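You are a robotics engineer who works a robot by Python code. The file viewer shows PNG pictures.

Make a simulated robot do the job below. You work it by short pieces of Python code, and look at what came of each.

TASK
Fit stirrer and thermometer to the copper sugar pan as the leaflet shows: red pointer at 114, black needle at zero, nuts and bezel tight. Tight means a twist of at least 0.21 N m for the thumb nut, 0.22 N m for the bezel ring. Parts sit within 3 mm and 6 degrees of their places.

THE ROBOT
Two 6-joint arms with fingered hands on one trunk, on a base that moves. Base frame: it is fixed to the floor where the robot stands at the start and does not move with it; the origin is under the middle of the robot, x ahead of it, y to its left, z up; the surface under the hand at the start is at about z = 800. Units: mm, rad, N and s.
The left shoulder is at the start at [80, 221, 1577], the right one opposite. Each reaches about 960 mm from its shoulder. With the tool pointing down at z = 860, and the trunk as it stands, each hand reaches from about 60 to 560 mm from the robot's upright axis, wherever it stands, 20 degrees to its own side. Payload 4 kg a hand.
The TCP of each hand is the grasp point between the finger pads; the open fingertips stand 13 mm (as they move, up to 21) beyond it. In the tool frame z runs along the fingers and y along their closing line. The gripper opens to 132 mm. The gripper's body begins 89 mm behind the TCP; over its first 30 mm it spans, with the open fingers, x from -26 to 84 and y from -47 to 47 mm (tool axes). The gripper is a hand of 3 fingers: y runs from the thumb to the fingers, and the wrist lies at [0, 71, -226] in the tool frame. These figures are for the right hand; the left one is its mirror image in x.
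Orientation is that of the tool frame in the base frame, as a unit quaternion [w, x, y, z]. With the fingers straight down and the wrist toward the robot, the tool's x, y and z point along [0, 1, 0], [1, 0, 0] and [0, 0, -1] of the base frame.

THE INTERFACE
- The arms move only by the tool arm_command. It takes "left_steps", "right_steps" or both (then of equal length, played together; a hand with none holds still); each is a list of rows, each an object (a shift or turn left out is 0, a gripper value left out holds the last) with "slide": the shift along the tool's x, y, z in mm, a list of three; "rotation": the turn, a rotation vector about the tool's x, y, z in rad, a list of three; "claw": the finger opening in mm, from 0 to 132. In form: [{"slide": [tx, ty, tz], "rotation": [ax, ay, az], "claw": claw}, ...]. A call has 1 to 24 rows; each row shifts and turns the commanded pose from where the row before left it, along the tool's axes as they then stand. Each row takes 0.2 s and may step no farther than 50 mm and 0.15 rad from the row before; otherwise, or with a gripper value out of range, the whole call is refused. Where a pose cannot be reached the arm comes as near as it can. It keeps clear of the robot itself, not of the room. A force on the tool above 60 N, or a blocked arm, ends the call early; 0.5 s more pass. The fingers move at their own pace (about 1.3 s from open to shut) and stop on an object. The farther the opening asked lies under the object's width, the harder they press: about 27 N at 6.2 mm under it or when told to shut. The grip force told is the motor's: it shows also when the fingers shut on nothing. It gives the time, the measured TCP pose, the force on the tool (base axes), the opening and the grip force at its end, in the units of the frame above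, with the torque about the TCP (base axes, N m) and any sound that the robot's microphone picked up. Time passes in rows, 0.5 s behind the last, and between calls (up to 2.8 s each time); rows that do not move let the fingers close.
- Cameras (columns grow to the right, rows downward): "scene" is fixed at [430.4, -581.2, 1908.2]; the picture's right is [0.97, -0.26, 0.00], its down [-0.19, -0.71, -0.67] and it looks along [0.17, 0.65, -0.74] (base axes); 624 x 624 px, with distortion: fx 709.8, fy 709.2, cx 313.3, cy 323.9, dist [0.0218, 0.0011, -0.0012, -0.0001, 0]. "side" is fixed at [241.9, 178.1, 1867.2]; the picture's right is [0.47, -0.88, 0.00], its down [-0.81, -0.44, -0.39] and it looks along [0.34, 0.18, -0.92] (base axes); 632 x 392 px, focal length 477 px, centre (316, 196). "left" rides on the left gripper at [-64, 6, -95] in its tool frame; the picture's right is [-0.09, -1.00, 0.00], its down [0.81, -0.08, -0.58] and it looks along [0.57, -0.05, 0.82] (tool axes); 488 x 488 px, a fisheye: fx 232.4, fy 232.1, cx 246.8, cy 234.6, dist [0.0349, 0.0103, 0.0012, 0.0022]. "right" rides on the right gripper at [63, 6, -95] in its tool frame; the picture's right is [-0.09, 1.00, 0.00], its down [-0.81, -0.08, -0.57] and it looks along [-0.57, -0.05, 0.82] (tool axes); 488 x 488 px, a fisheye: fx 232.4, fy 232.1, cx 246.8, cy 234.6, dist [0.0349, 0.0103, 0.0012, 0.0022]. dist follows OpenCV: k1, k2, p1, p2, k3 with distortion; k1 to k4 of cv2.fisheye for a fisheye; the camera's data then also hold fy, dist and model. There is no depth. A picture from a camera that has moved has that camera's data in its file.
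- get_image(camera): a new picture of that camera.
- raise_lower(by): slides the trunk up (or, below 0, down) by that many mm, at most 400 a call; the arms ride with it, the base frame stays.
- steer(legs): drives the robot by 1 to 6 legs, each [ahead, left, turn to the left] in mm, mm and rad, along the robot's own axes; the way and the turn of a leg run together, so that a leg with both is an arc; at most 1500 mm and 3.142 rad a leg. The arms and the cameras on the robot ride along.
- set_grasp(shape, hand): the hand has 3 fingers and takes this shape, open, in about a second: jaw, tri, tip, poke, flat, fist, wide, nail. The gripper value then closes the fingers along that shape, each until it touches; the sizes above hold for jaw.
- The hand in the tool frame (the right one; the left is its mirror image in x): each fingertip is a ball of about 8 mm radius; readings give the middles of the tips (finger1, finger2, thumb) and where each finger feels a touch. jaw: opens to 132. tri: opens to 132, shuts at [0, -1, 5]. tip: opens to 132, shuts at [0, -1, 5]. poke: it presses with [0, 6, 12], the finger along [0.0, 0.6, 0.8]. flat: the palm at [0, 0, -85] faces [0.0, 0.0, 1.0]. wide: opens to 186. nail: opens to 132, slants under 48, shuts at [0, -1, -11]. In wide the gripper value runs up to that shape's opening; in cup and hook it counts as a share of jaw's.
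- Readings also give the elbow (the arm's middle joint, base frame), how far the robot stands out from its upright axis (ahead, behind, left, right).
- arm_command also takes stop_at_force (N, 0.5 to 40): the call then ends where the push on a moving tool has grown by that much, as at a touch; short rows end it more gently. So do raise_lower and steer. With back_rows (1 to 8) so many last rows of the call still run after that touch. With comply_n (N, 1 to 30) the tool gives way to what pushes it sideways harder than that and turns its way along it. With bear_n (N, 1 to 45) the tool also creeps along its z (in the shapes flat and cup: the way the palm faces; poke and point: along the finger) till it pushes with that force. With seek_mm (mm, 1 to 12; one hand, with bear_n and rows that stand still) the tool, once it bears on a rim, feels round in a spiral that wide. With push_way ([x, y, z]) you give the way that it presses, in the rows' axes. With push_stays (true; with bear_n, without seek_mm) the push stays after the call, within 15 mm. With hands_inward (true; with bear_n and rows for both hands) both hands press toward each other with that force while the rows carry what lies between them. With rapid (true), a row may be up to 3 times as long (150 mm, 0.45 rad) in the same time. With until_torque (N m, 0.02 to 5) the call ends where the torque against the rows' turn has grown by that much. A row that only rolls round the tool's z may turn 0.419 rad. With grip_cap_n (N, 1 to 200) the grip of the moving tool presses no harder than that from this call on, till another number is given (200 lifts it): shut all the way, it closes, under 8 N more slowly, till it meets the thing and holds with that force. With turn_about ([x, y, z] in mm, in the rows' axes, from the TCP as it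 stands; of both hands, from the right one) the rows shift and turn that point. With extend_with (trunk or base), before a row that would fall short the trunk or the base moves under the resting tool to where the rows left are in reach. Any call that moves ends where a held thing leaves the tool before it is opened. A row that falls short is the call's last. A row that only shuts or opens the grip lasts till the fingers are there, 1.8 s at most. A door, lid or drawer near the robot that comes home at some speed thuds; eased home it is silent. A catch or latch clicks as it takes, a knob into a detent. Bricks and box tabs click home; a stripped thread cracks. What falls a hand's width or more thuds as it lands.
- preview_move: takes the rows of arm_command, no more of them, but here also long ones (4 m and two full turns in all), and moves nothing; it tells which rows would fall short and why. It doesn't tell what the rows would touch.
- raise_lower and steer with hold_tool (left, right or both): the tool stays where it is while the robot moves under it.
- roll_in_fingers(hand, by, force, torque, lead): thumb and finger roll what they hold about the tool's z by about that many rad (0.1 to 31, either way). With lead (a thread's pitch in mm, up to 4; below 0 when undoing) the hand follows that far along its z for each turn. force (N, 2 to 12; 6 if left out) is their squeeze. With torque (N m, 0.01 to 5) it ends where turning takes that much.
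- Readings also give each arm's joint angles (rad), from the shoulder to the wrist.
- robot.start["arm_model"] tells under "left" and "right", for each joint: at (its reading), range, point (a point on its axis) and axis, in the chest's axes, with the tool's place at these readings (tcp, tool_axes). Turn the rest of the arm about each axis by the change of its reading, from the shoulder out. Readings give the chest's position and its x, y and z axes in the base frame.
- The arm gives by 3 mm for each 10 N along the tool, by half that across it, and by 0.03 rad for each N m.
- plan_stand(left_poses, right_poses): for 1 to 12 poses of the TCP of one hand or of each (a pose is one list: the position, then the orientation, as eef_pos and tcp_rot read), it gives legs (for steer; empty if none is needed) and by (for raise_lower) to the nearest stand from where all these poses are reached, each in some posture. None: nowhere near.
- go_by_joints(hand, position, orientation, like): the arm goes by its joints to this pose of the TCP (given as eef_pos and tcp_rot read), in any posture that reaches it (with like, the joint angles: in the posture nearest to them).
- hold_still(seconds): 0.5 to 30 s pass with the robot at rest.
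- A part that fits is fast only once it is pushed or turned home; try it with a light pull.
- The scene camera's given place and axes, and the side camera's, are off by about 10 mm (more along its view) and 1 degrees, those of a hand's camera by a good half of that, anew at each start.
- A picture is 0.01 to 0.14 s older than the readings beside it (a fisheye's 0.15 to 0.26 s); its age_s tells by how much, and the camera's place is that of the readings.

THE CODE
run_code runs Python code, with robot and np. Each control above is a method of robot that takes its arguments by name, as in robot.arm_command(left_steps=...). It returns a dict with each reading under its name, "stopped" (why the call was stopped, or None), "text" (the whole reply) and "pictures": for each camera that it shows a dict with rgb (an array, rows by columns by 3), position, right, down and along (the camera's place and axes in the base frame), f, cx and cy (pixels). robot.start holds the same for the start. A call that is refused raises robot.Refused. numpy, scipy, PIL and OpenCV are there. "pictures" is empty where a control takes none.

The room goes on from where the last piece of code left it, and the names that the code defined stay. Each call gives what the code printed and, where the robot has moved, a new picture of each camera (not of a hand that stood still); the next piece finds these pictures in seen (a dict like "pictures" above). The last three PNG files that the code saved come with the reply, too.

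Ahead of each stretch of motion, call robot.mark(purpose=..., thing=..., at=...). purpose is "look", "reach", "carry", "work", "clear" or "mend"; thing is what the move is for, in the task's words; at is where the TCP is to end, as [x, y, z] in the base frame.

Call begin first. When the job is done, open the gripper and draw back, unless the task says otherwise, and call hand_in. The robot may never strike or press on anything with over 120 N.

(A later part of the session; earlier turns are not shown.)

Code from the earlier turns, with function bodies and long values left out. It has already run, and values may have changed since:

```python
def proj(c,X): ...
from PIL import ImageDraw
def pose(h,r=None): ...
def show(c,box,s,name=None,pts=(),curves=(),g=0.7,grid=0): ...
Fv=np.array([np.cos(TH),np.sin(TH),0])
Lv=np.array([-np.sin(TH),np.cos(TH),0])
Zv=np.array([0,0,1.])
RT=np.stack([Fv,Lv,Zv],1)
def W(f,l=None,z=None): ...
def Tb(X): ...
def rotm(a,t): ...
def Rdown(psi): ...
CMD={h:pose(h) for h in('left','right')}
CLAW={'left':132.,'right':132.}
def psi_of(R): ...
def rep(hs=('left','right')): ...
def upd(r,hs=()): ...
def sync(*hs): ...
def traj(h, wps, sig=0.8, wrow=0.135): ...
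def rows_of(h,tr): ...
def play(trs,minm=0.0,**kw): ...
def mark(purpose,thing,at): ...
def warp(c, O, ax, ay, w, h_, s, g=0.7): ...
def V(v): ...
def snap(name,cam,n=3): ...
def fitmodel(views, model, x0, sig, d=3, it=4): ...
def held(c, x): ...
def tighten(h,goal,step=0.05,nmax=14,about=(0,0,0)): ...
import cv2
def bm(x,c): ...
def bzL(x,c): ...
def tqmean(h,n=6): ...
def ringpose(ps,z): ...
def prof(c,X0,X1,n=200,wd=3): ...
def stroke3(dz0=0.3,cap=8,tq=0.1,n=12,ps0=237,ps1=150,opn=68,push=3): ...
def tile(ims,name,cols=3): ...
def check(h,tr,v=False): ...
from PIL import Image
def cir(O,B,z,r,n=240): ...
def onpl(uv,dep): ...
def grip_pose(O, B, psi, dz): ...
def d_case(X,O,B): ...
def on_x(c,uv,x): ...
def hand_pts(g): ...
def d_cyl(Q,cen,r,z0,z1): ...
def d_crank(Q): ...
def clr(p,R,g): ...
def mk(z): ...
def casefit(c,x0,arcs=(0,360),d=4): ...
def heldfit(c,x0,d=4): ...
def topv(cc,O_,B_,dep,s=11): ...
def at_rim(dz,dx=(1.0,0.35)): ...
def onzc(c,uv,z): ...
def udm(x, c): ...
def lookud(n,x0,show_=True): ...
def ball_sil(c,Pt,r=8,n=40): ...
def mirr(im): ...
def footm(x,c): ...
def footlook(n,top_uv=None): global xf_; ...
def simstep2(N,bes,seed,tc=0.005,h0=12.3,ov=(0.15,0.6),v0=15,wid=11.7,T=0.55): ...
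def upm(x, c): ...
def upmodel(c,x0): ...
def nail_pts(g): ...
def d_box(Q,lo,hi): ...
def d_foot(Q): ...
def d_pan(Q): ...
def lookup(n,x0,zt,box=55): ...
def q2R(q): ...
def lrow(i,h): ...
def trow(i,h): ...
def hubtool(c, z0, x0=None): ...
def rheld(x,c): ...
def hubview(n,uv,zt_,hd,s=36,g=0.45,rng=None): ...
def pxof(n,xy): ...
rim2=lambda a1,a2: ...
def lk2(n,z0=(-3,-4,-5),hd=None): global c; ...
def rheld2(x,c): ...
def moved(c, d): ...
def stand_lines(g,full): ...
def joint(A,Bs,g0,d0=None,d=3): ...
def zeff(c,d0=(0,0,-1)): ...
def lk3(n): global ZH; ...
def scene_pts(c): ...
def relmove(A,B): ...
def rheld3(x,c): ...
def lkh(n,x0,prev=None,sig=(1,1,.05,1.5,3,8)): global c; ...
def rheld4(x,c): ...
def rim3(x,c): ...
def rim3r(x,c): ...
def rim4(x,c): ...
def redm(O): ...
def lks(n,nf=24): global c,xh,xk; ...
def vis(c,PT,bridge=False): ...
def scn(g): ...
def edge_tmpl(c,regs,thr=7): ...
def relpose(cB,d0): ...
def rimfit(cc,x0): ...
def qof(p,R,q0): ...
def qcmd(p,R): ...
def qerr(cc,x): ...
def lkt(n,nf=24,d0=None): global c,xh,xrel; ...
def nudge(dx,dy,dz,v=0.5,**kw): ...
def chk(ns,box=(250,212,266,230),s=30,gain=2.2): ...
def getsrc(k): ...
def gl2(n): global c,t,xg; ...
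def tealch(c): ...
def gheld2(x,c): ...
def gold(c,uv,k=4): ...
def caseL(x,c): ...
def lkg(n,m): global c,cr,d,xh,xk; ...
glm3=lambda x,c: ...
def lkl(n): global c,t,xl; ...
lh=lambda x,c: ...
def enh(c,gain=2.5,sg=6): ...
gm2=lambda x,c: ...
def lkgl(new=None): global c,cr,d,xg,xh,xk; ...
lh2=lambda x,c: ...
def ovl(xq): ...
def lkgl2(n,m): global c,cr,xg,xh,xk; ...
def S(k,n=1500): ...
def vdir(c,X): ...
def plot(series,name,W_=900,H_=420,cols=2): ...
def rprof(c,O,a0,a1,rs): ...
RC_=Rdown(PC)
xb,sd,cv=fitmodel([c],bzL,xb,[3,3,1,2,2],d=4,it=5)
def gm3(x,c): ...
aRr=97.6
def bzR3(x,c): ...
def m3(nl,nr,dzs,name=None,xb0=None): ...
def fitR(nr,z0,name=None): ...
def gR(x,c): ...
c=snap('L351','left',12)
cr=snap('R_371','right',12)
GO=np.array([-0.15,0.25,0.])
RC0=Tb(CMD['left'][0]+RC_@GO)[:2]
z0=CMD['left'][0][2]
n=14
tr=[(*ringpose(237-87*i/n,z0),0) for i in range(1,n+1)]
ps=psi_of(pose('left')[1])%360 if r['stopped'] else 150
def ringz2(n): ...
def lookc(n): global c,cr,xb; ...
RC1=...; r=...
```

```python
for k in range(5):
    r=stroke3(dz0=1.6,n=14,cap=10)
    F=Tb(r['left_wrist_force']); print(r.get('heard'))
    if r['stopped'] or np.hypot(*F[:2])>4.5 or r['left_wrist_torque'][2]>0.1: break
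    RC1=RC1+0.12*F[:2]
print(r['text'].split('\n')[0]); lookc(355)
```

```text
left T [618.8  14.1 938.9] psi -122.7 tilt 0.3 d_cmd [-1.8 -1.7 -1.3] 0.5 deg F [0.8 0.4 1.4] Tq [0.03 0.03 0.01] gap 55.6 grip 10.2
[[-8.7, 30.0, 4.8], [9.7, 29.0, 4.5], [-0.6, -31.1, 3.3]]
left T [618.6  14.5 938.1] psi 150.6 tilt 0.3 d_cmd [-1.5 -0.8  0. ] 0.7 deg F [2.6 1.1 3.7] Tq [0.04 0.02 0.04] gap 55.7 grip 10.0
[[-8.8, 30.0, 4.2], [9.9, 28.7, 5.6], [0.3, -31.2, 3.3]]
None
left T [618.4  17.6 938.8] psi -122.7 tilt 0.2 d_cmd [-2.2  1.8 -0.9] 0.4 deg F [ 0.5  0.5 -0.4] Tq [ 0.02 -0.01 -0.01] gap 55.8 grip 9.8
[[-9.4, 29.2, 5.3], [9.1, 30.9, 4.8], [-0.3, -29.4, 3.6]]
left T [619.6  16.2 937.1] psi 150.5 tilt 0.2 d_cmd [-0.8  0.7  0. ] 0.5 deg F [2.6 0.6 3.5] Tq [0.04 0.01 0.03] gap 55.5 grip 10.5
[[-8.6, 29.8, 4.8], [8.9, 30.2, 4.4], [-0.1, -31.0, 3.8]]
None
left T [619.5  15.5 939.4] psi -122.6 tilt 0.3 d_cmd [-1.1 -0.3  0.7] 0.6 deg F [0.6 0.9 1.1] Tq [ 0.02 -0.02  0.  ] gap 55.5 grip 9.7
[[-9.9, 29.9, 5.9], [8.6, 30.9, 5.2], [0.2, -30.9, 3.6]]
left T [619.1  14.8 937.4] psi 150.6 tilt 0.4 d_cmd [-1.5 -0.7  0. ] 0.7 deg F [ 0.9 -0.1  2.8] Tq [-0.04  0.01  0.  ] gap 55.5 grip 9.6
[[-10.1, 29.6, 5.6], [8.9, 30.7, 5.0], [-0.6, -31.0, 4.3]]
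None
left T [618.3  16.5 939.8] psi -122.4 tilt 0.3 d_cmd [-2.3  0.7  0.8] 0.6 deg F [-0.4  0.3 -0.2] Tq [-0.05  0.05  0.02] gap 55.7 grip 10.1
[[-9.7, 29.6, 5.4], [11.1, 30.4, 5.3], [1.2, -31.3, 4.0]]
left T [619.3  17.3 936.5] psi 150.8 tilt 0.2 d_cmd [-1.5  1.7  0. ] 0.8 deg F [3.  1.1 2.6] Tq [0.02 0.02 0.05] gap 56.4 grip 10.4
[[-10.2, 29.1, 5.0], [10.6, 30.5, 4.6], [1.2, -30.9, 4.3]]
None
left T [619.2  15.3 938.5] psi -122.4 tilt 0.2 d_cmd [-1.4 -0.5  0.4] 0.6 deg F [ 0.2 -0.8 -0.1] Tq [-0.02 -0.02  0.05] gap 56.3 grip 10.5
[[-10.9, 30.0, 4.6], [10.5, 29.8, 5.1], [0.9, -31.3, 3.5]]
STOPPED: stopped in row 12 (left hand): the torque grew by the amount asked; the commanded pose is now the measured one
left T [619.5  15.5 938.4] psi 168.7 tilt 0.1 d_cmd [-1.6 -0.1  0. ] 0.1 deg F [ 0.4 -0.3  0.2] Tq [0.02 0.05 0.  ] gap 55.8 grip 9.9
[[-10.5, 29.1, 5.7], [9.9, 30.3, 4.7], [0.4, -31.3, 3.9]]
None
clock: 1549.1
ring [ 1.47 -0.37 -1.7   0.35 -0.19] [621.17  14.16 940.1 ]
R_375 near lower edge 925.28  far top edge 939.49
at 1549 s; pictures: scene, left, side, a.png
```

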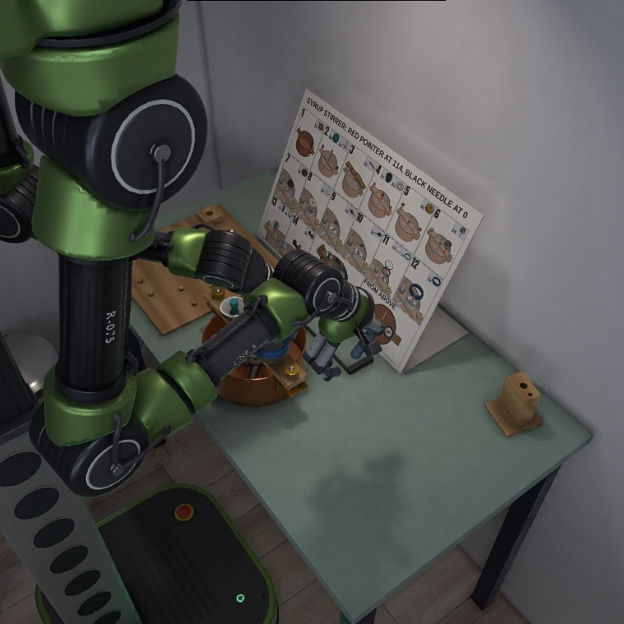

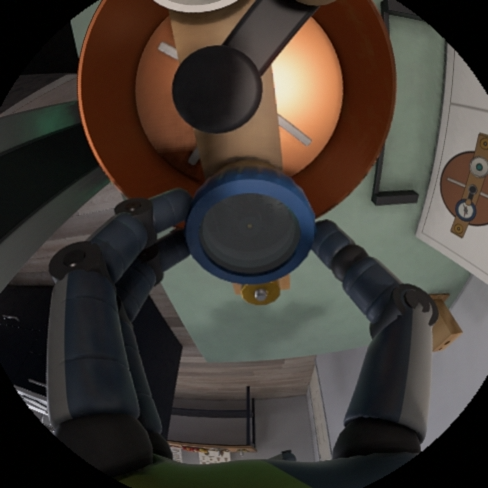

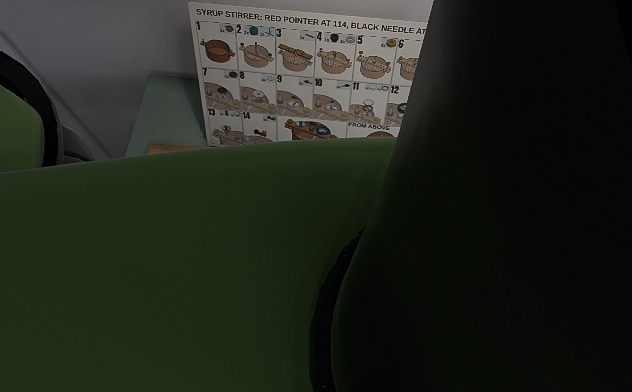

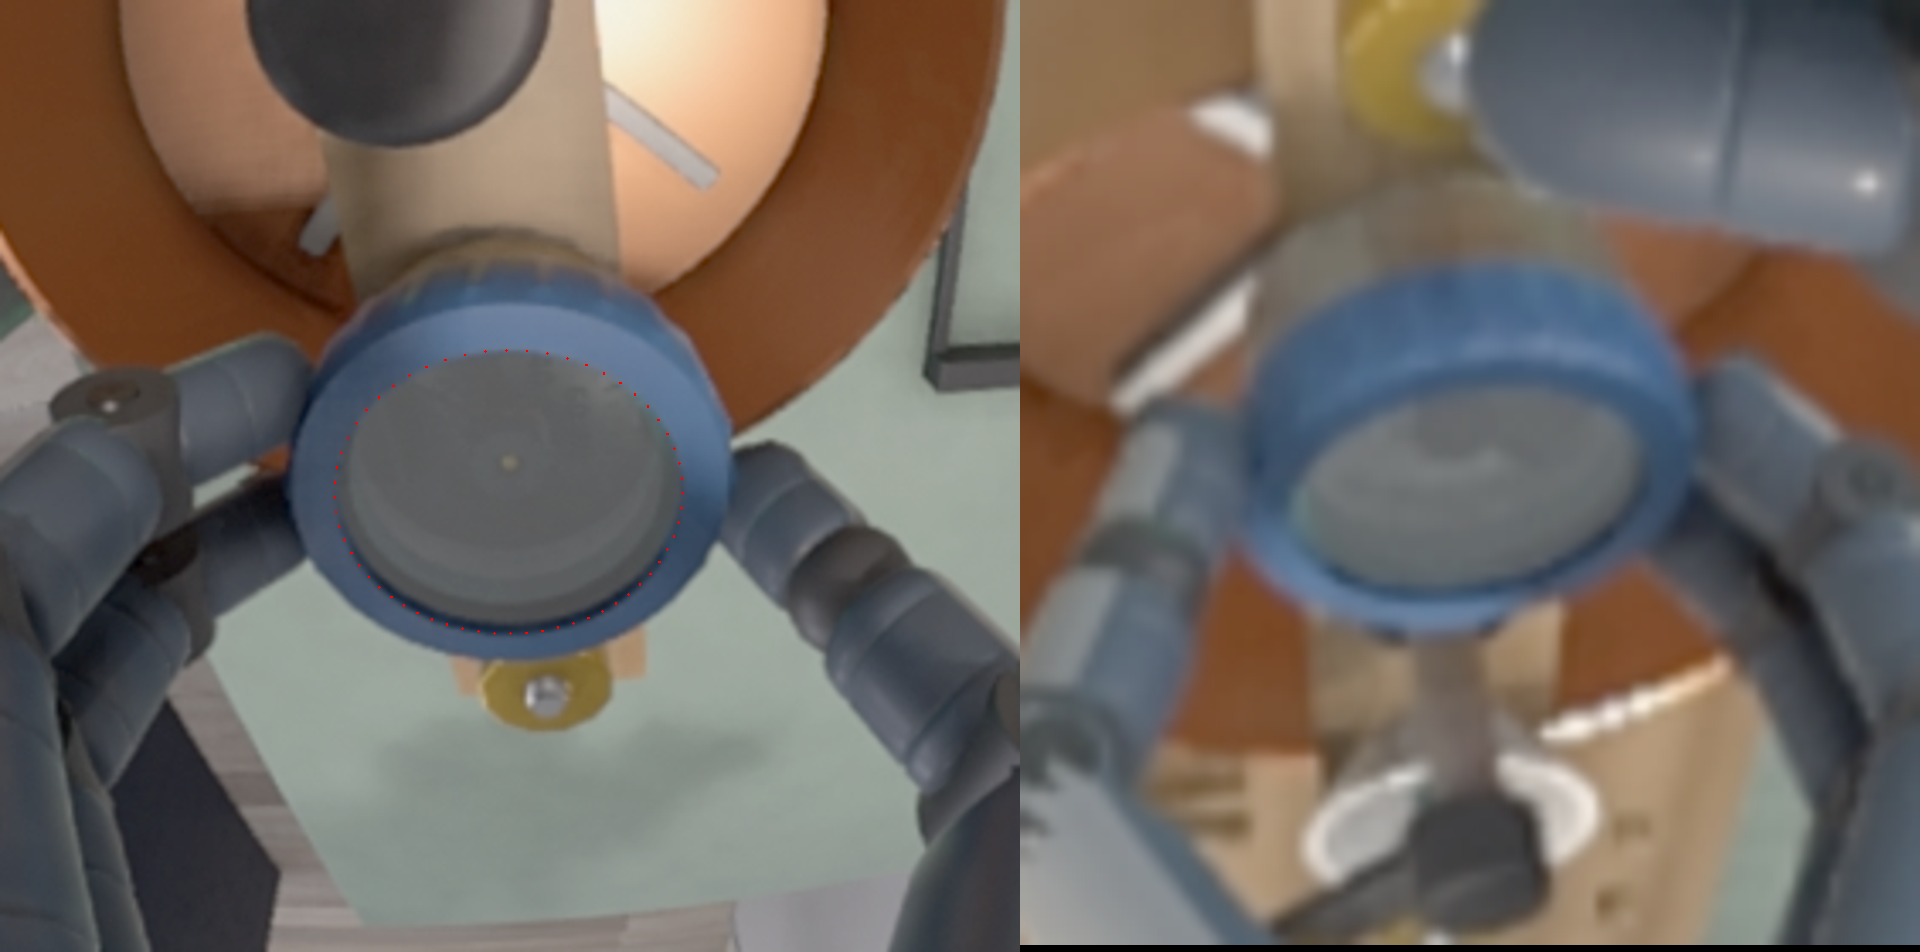

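```python
sync('left')
r=upd(robot.arm_command(left_steps=[{'slide':[0,0,1.2],'claw':0},{}],grip_cap_n=15)); CMD['left']=(CMD['left'][0]-Zv*1.2,CMD['left'][1]); rep(('left',))
T=tighten('left',0.30,step=0.04,nmax=8)
F,Tq=tqmean('left',3)
lookc(356)
```

```text
left T [618.5  14.8 938.2] psi 168.9 tilt 0.2 d_cmd [-1.1 -0.8  1. ] 0.2 deg F [ 2.  -0.3  2.1] Tq [-0.04  0.01  0.  ] gap 55.2 grip 15.0
psi 166.6 Tz 0.12 [ 1.7 -0.3  0.8] 15.5 []
psi 164.5 Tz 0.15 [2.5 0.8 2. ] 15.3 []
psi 162.4 Tz 0.16 [ 1.4 -0.5  1.6] 14.6 []
psi 159.9 Tz 0.19 [ 0.3 -2.1  2.3] 14.9 []
psi 157.5 Tz 0.23 [ 0.6 -0.2  4.6] 15.1 []
psi 155.4 Tz 0.23 [ 1.  -1.3  2.3] 15.5 []
psi 152.9 Tz 0.25 [-0.2 -1.9  1.2] 14.6 []
psi 150.8 Tz 0.30 [ 1.  -1.4  2.1] 15.1 []
F [ 0.4  -1.03  1.58] T [0.03 0.03 0.25] sd [0.   0.01 0.01]
ring [ 1.62 -0.25 -1.94  0.28  0.08] [618.95  14.02 939.14]
R_376 near lower edge 925.13  far top edge 938.93
at 1557 s; pictures: scene, left, side, a.png
```

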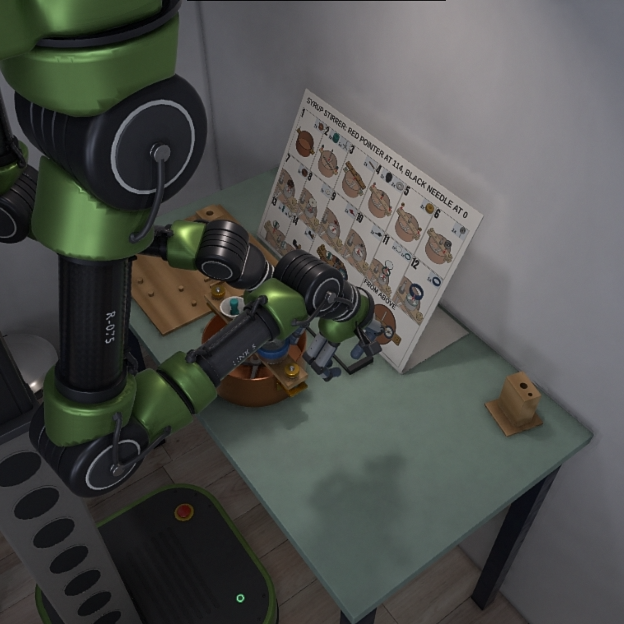

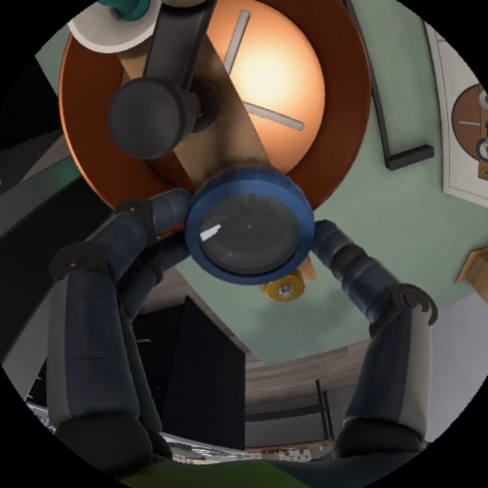

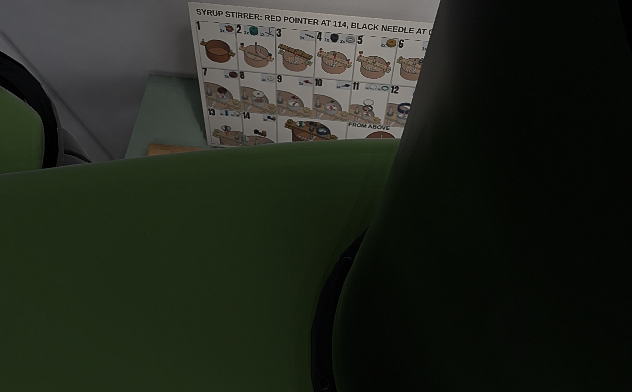

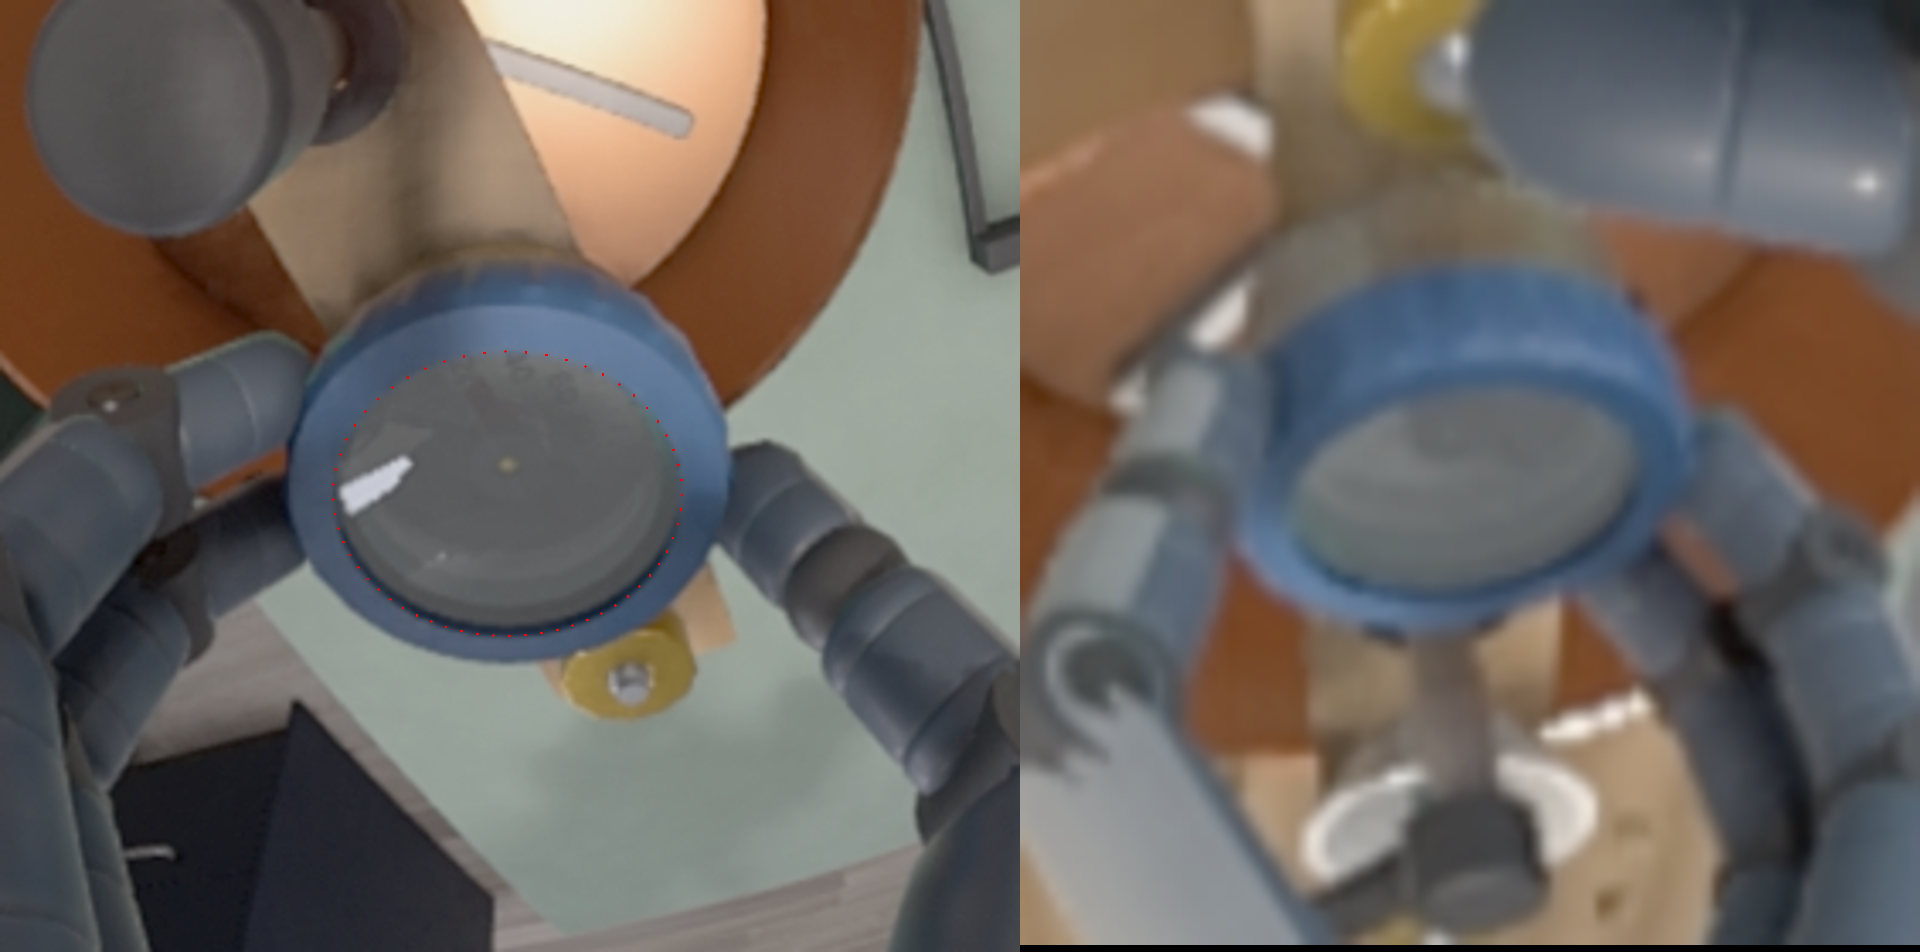

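```python
p,R=CMD['left']; print([round(float(check('left',[(p,R@rotm(Zv,a_),0)])),2) for a_ in (0,0.04,0.08,0.12)])
T=tighten('left',0.33,step=0.04,nmax=2)
F,Tq=tqmean('left',3)
lookc(357)
```

```text
[0.23, 0.17, 0.11, 0.04]
psi 148.8 Tz 0.30 [2.  0.6 1.4] 15.3 []
psi 146.6 Tz 0.32 [ 0.4 -1.6  1.7] 15.3 []
F [ 0.66 -1.19  1.27] T [-0.01  0.01  0.33] sd [0.01 0.01 0.01]
ring [ 1.49 -0.22 -2.04  0.25 -0.06] [618.88  14.19 939.24]
R_377 near lower edge 925.17  far top edge 939.12
at 1560 s; pictures: scene, left, side, a.png
```

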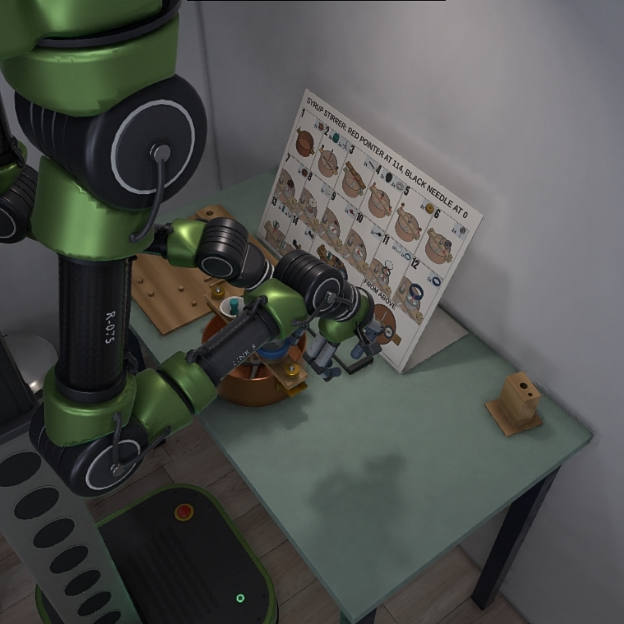

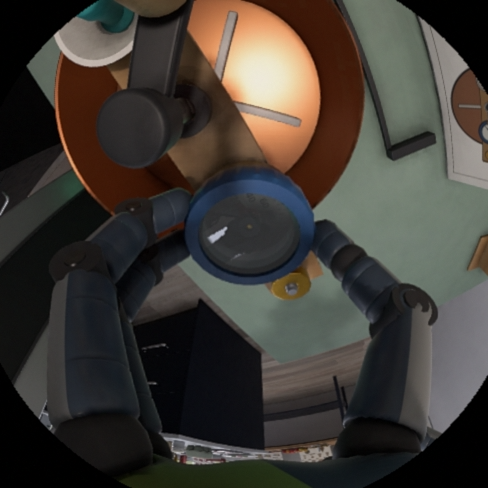

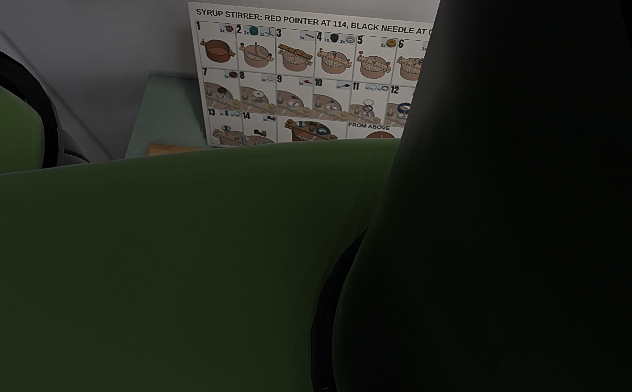

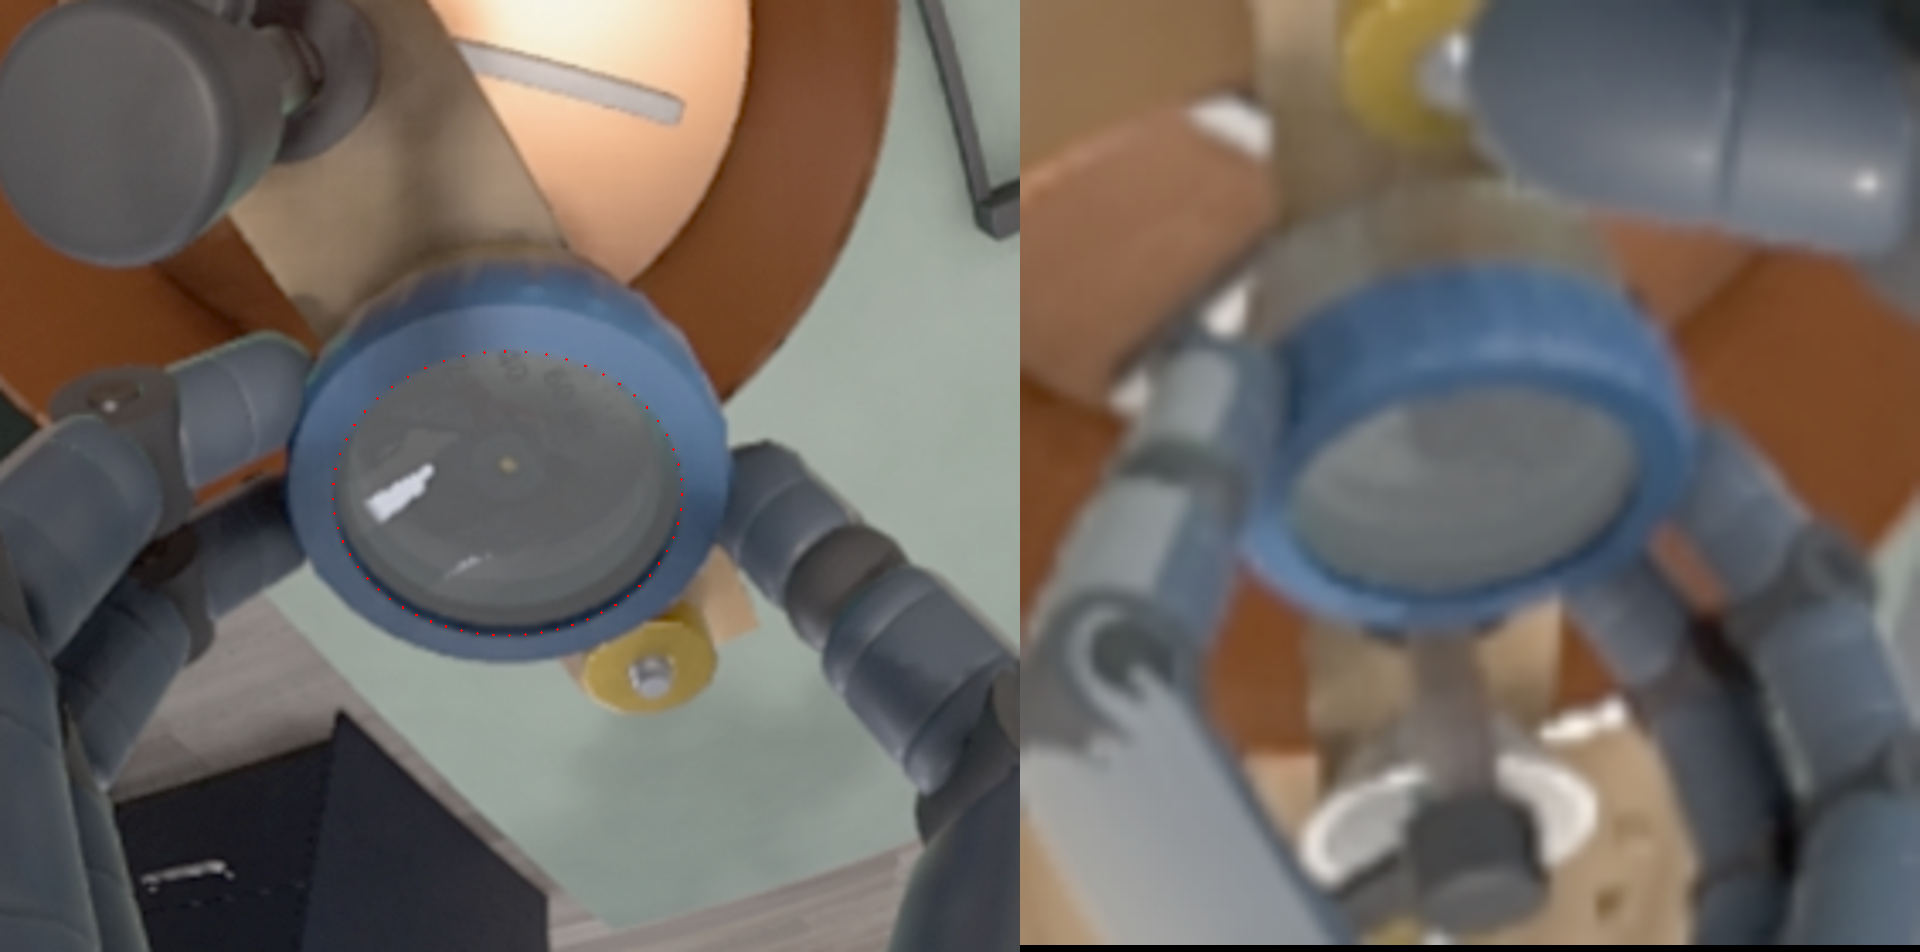

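```python
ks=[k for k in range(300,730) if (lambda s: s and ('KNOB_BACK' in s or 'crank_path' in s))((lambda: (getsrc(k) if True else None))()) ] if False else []
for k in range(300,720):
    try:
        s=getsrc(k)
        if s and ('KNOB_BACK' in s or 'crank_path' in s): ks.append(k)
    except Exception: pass
print(ks)
ks2=[k for k in ks if k<600]
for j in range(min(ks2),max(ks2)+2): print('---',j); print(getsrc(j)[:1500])
```

```text
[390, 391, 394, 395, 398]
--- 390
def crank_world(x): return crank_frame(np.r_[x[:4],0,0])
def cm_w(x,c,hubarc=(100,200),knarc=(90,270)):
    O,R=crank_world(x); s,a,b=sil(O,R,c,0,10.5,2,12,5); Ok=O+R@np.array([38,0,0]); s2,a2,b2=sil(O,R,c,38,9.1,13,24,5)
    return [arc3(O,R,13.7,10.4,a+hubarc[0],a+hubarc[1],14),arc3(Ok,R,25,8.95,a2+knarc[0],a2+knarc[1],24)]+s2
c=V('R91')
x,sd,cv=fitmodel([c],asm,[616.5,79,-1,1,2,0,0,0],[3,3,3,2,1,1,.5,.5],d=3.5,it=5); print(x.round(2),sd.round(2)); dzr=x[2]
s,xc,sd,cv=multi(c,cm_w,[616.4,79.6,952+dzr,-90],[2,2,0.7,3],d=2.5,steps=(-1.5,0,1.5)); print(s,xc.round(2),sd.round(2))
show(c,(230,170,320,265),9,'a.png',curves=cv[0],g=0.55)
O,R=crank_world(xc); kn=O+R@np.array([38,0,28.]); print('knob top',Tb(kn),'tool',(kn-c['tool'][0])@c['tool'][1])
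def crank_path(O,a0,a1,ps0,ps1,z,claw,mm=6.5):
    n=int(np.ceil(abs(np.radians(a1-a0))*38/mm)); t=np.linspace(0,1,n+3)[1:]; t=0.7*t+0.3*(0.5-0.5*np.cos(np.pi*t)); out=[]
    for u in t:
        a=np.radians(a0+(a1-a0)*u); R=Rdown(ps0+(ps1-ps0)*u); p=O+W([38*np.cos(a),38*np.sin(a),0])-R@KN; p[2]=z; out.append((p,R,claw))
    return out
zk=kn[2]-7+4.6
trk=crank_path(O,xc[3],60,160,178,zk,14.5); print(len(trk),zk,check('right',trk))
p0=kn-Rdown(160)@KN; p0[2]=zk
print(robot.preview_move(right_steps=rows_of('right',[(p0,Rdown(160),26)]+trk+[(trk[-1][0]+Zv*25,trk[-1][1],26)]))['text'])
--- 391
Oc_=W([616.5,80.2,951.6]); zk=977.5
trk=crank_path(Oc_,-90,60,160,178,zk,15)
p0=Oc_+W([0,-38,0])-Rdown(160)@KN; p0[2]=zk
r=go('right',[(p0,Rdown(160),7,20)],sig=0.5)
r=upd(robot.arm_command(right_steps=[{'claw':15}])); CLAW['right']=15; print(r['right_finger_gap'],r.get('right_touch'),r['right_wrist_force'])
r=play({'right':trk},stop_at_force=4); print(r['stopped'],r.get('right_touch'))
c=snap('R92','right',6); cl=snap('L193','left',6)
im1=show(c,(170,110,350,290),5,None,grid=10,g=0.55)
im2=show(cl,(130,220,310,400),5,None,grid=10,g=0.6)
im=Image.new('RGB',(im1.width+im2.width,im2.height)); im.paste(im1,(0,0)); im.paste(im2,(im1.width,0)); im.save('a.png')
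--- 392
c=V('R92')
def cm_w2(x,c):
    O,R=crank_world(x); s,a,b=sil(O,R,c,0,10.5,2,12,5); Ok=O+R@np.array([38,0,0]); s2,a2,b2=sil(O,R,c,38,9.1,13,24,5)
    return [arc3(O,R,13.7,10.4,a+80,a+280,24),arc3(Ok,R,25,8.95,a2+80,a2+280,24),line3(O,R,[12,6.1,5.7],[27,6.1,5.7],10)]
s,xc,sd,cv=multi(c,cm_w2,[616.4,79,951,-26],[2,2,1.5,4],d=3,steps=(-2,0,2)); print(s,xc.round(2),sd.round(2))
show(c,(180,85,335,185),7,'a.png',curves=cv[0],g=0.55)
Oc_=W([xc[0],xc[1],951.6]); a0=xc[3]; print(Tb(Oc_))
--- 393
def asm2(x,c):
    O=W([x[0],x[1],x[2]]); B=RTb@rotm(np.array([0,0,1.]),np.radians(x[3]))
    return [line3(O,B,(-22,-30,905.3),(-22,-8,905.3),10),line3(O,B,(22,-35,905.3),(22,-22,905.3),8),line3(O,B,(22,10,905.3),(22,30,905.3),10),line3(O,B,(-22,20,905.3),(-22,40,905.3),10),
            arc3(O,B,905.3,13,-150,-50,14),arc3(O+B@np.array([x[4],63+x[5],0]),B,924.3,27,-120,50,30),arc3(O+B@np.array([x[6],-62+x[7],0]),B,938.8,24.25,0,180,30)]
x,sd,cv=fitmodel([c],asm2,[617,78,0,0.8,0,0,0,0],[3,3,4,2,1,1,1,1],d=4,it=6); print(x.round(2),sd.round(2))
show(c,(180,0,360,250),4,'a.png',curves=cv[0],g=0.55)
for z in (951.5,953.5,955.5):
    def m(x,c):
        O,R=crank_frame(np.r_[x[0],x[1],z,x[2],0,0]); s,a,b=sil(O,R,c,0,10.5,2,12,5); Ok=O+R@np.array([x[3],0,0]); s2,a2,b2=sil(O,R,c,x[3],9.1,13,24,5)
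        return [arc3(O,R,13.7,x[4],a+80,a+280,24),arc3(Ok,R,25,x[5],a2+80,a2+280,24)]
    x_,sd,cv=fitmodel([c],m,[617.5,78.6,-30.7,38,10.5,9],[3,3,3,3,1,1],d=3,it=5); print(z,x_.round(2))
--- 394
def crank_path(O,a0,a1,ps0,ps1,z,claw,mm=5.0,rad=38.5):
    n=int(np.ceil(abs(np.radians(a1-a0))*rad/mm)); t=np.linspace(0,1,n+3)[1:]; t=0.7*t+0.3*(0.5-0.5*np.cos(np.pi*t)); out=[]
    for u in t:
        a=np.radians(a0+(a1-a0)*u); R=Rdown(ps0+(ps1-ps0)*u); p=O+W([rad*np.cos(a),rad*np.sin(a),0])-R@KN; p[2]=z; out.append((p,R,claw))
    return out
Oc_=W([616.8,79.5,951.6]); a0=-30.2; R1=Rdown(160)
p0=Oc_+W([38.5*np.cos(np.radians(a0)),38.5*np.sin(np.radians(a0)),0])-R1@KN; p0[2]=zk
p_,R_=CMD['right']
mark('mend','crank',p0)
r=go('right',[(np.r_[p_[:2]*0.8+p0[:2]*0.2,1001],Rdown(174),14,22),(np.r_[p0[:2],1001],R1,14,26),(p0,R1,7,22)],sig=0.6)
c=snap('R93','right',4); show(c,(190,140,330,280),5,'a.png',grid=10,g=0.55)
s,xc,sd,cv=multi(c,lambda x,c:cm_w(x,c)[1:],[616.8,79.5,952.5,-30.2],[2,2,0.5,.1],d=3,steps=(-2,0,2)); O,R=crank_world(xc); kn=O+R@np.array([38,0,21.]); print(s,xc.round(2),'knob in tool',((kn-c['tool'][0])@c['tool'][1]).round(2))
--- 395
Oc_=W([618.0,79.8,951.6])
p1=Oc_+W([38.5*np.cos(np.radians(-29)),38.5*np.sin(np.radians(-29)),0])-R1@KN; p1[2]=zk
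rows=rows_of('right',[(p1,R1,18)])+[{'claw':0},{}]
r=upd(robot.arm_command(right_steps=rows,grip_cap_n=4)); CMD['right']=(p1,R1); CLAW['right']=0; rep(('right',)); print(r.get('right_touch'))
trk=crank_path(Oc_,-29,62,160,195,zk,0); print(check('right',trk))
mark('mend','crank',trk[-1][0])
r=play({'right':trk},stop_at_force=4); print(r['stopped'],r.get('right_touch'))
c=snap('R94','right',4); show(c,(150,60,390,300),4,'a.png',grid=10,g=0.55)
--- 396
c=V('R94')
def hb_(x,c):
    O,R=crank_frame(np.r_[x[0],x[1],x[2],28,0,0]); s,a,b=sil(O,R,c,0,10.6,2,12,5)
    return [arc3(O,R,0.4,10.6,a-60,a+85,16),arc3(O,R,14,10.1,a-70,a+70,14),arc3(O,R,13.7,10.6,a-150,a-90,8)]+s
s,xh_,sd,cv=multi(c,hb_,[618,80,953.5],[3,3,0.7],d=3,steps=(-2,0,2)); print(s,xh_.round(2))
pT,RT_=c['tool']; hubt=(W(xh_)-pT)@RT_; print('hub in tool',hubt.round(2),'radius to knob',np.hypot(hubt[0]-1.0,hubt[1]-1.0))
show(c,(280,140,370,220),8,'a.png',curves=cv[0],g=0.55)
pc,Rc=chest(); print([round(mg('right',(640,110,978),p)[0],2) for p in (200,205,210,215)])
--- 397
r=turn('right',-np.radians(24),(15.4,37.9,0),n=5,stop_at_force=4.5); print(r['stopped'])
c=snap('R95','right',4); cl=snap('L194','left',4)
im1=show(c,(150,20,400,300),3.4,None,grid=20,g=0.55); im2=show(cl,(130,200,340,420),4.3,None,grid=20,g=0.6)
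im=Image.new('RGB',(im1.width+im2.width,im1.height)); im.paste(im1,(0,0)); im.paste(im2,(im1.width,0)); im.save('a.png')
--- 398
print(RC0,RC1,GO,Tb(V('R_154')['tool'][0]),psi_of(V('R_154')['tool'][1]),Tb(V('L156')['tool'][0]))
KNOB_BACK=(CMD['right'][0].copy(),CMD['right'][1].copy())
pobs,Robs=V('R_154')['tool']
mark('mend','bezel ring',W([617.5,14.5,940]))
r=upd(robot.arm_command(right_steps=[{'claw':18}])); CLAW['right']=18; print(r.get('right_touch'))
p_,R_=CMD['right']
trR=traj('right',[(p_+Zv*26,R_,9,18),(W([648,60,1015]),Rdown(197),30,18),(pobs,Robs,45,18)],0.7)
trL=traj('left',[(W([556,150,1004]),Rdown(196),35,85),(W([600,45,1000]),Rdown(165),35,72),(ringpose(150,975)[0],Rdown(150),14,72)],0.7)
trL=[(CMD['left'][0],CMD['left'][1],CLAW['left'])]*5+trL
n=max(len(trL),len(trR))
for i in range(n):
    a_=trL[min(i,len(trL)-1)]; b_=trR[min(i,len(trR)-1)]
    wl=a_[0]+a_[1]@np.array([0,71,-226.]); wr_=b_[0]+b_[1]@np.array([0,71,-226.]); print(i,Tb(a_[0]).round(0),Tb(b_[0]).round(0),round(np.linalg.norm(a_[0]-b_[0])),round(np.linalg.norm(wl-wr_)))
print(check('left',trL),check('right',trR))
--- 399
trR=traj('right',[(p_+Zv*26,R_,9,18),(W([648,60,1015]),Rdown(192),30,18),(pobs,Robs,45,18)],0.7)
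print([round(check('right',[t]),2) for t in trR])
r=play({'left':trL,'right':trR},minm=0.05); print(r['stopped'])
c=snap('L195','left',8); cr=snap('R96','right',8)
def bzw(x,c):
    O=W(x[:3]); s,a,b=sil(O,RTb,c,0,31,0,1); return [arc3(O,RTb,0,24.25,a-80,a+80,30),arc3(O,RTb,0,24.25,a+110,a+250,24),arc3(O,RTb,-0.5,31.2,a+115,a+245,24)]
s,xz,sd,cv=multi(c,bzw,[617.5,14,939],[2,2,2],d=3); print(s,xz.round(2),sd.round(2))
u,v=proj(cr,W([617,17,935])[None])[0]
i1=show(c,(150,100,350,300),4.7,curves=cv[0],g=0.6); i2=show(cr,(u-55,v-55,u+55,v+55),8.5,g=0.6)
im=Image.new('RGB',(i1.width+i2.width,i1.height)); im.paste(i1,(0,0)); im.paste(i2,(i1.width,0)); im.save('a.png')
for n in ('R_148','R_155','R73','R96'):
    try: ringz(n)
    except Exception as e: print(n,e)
at 1560 s; pictures: none, as the robot has not moved
```

```python
mark('clear','bezel ring',W(535,238,988))
r=upd(robot.arm_command(left_steps=[{'claw':68}],grip_cap_n=6)); CLAW['left']=68; rep(('left',)); print(r.get('left_touch'))
p,R=CMD['left']
wps=[(W((618.5,15,958)),Rdown(149),9,68),(W((617,15,975)),Rdown(155),10,68)]
tr=traj('left',wps,0.6); print(len(tr),check('left',tr),[round(float(d_crank((p+hand_pts(g)@R.T)@RT).min()-8)) for p,R,g in tr])
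r=play({'left':tr})
c=snap('L358','left',32); cr=snap('R_378','right',24); ringz2('R_378')
x,sd,cv=fitmodel([c],bm,[619,15,939.5,24.25],[3,3,2,.05],d=4,it=6); print(x.round(2)); xbz=x
show(c,(170,120,330,280),10,'a.png',g=0.7)
```

```text
left T [620.7  16.7 937.4] psi 146.0 tilt 0.2 d_cmd [1.2 1.1 0.2] 0.3 deg F [1.2 0.9 1. ] Tq [ 0.    0.01 -0.04] gap 67.1 grip 0.1
None
6 0.11760230955612982 [24, 24, 25, 27, 30, 31]
left T [616.2  15.9 972.9] psi 155.0 tilt 0.3 d_cmd [-0.8  0.9 -2.1] 0.3 deg F [ 0.2 -0.5  0.1] Tq [ 0.01 -0.04 -0.02] gap 67.4 grip 0.1
R_378 near lower edge 925.17  far top edge 939.22
[620.26  13.82 941.65  24.26]
at 1563 s; pictures: scene, left, side, a.png
```

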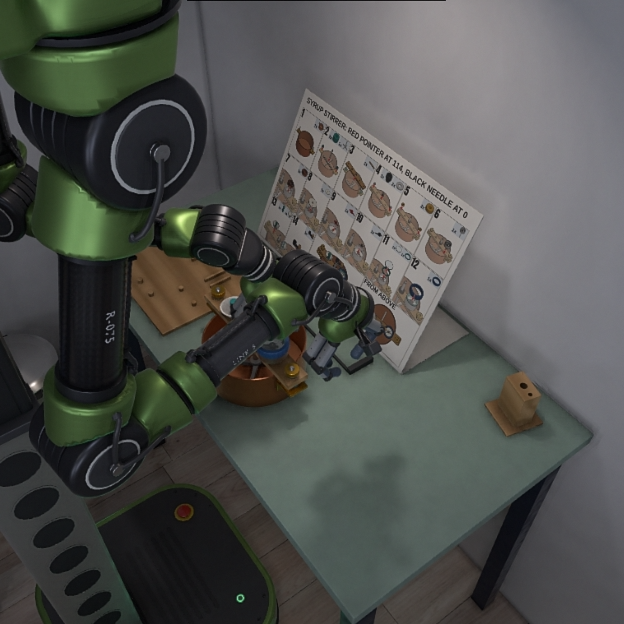

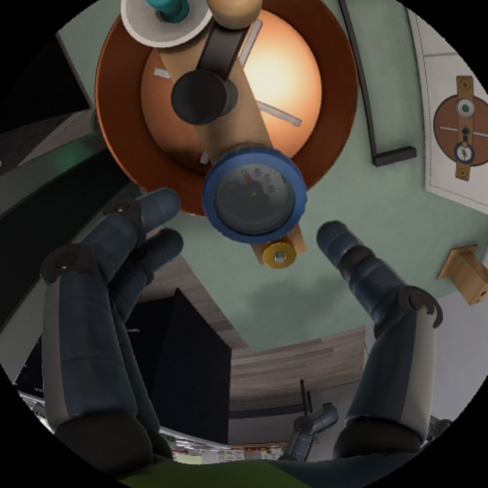

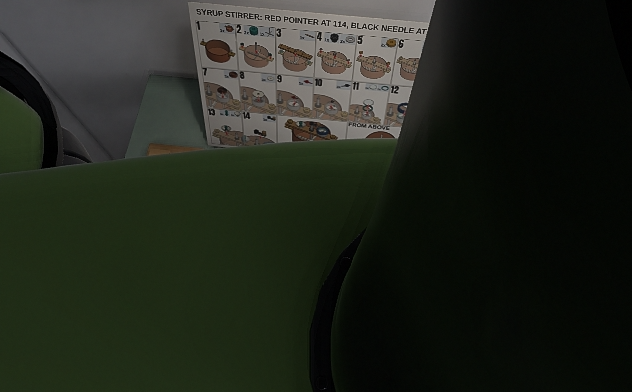

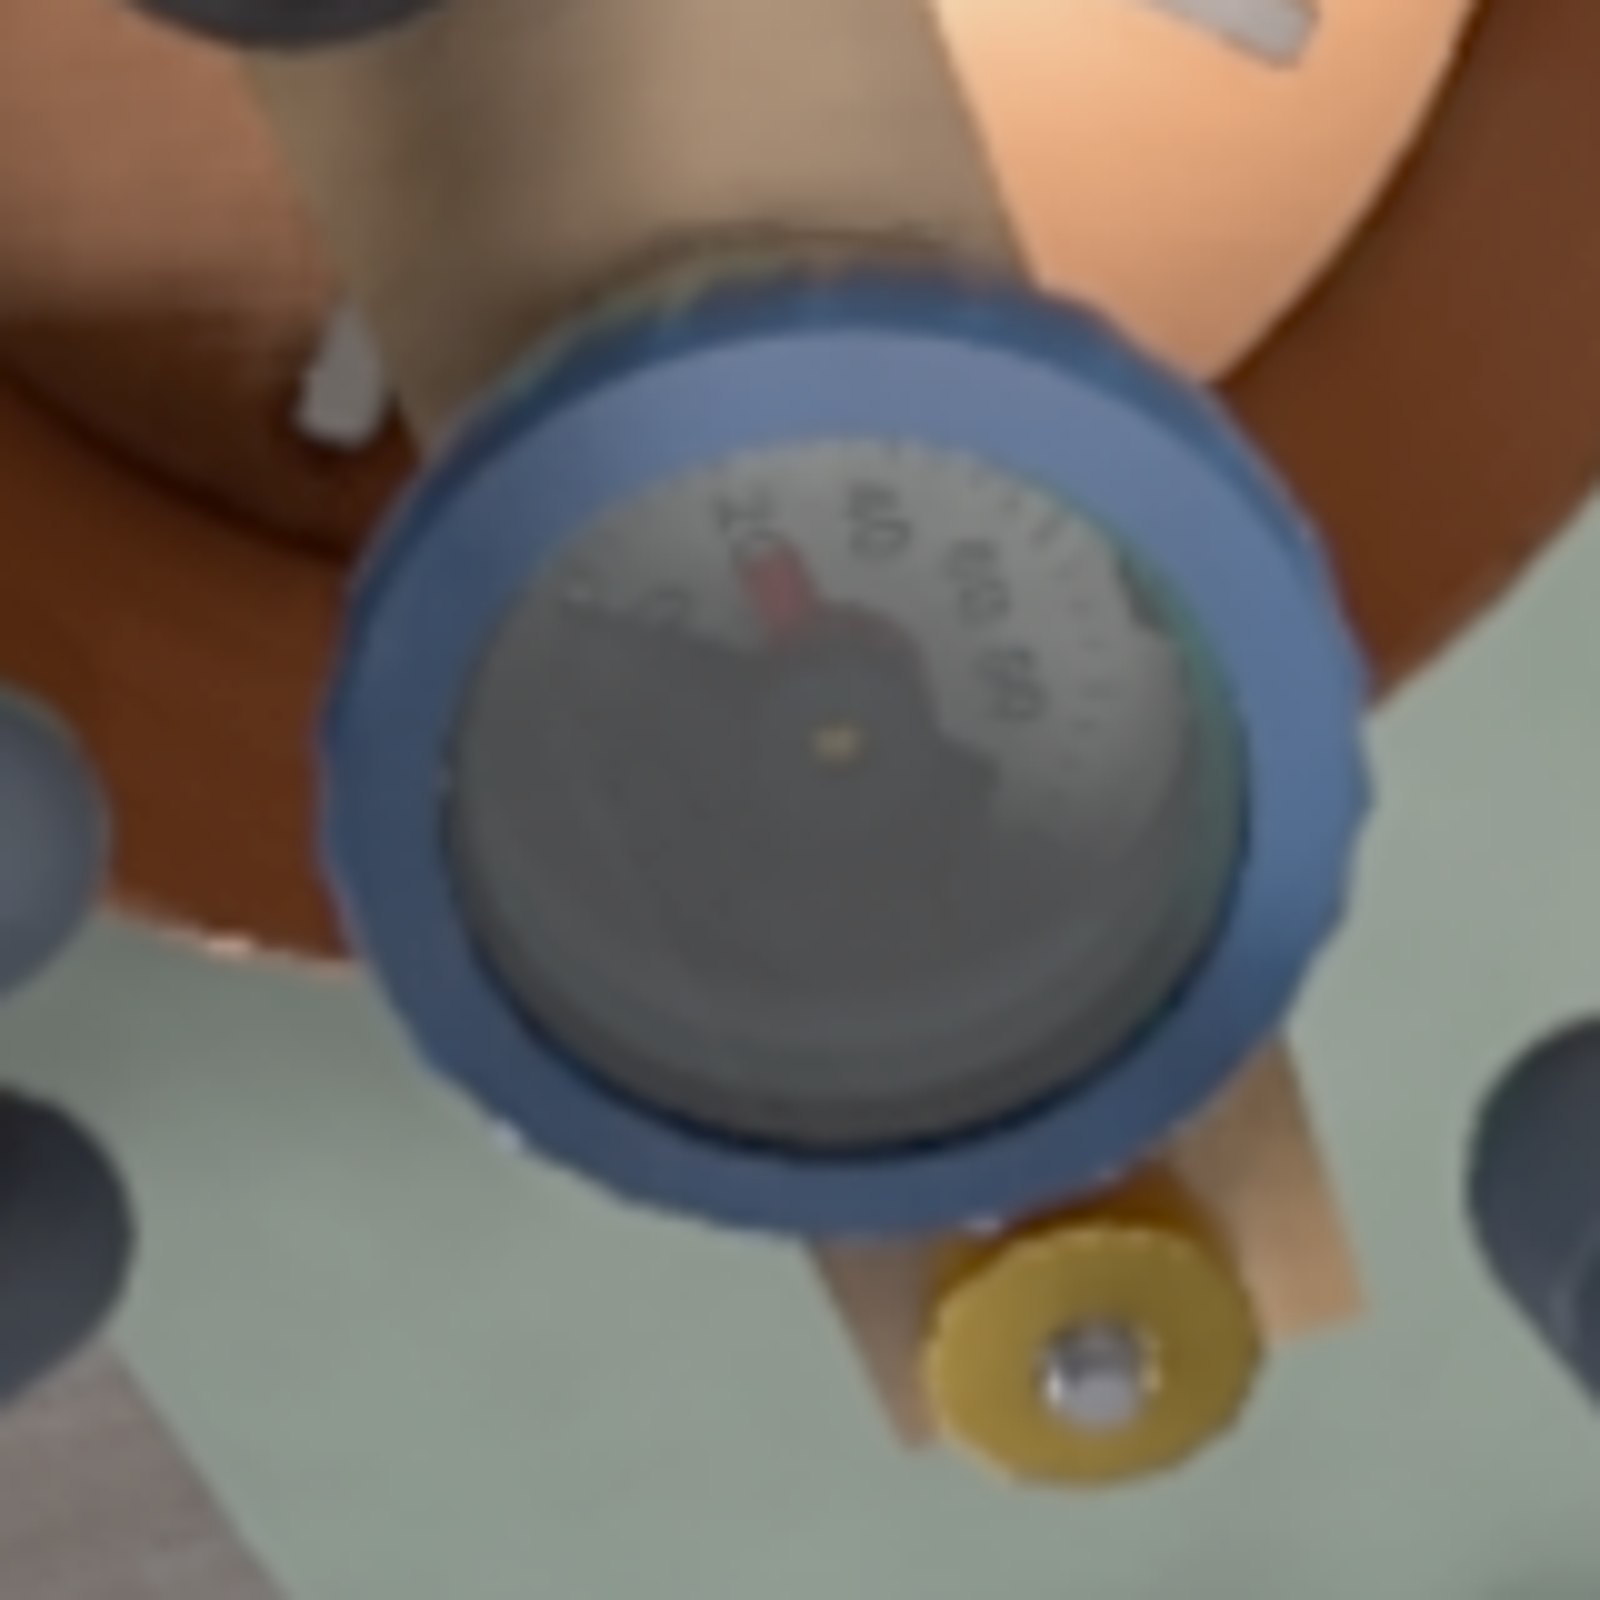

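```python
def st2(c,ctr,w=52,s=18,lo=2,hi=99.5,mode='lum'):
    a_=warp(c,W(ctr),-Lv,Fv,w,w,s,None); n=a_.shape[0]; yy,xx=np.mgrid[:n,:n]; m=np.hypot(xx-n/2,yy-n/2)<19*s
    L=a_.mean(2); bg=cv2.GaussianBlur(L,(0,0),3.5*s); sdv=np.sqrt(cv2.GaussianBlur((L-bg)**2,(0,0),3*s))+0.35
    b=(a_-bg[...,None]-(np.median(a_[m]-L[m][:,None],0)))/sdv[...,None]*38+140
    im=Image.fromarray(np.clip(b,0,255).astype(np.uint8)); return im
ims=[]
for dz_,angs in ((-15.5,(137.2,)),(-10,(137.2,-76.5))):
    im=st2(c,(xbz[0],xbz[1],xbz[2]+dz_)); d=ImageDraw.Draw(im); n=im.width
    for a_ in angs:
        for r_ in np.arange(3,25,1.5):
            X=n/2-r_*18*np.sin(np.radians(a_)); Y=n/2-r_*18*np.cos(np.radians(a_)); d.ellipse([X-1.5,Y-1.5,X+1.5,Y+1.5],fill='yellow')
    d.ellipse([n/2-2,n/2-2,n/2+2,n/2+2],fill='cyan'); ims.append(im)
tile(ims,'a.png',2)
```

```text
at 1563 s; pictures: a.png
```

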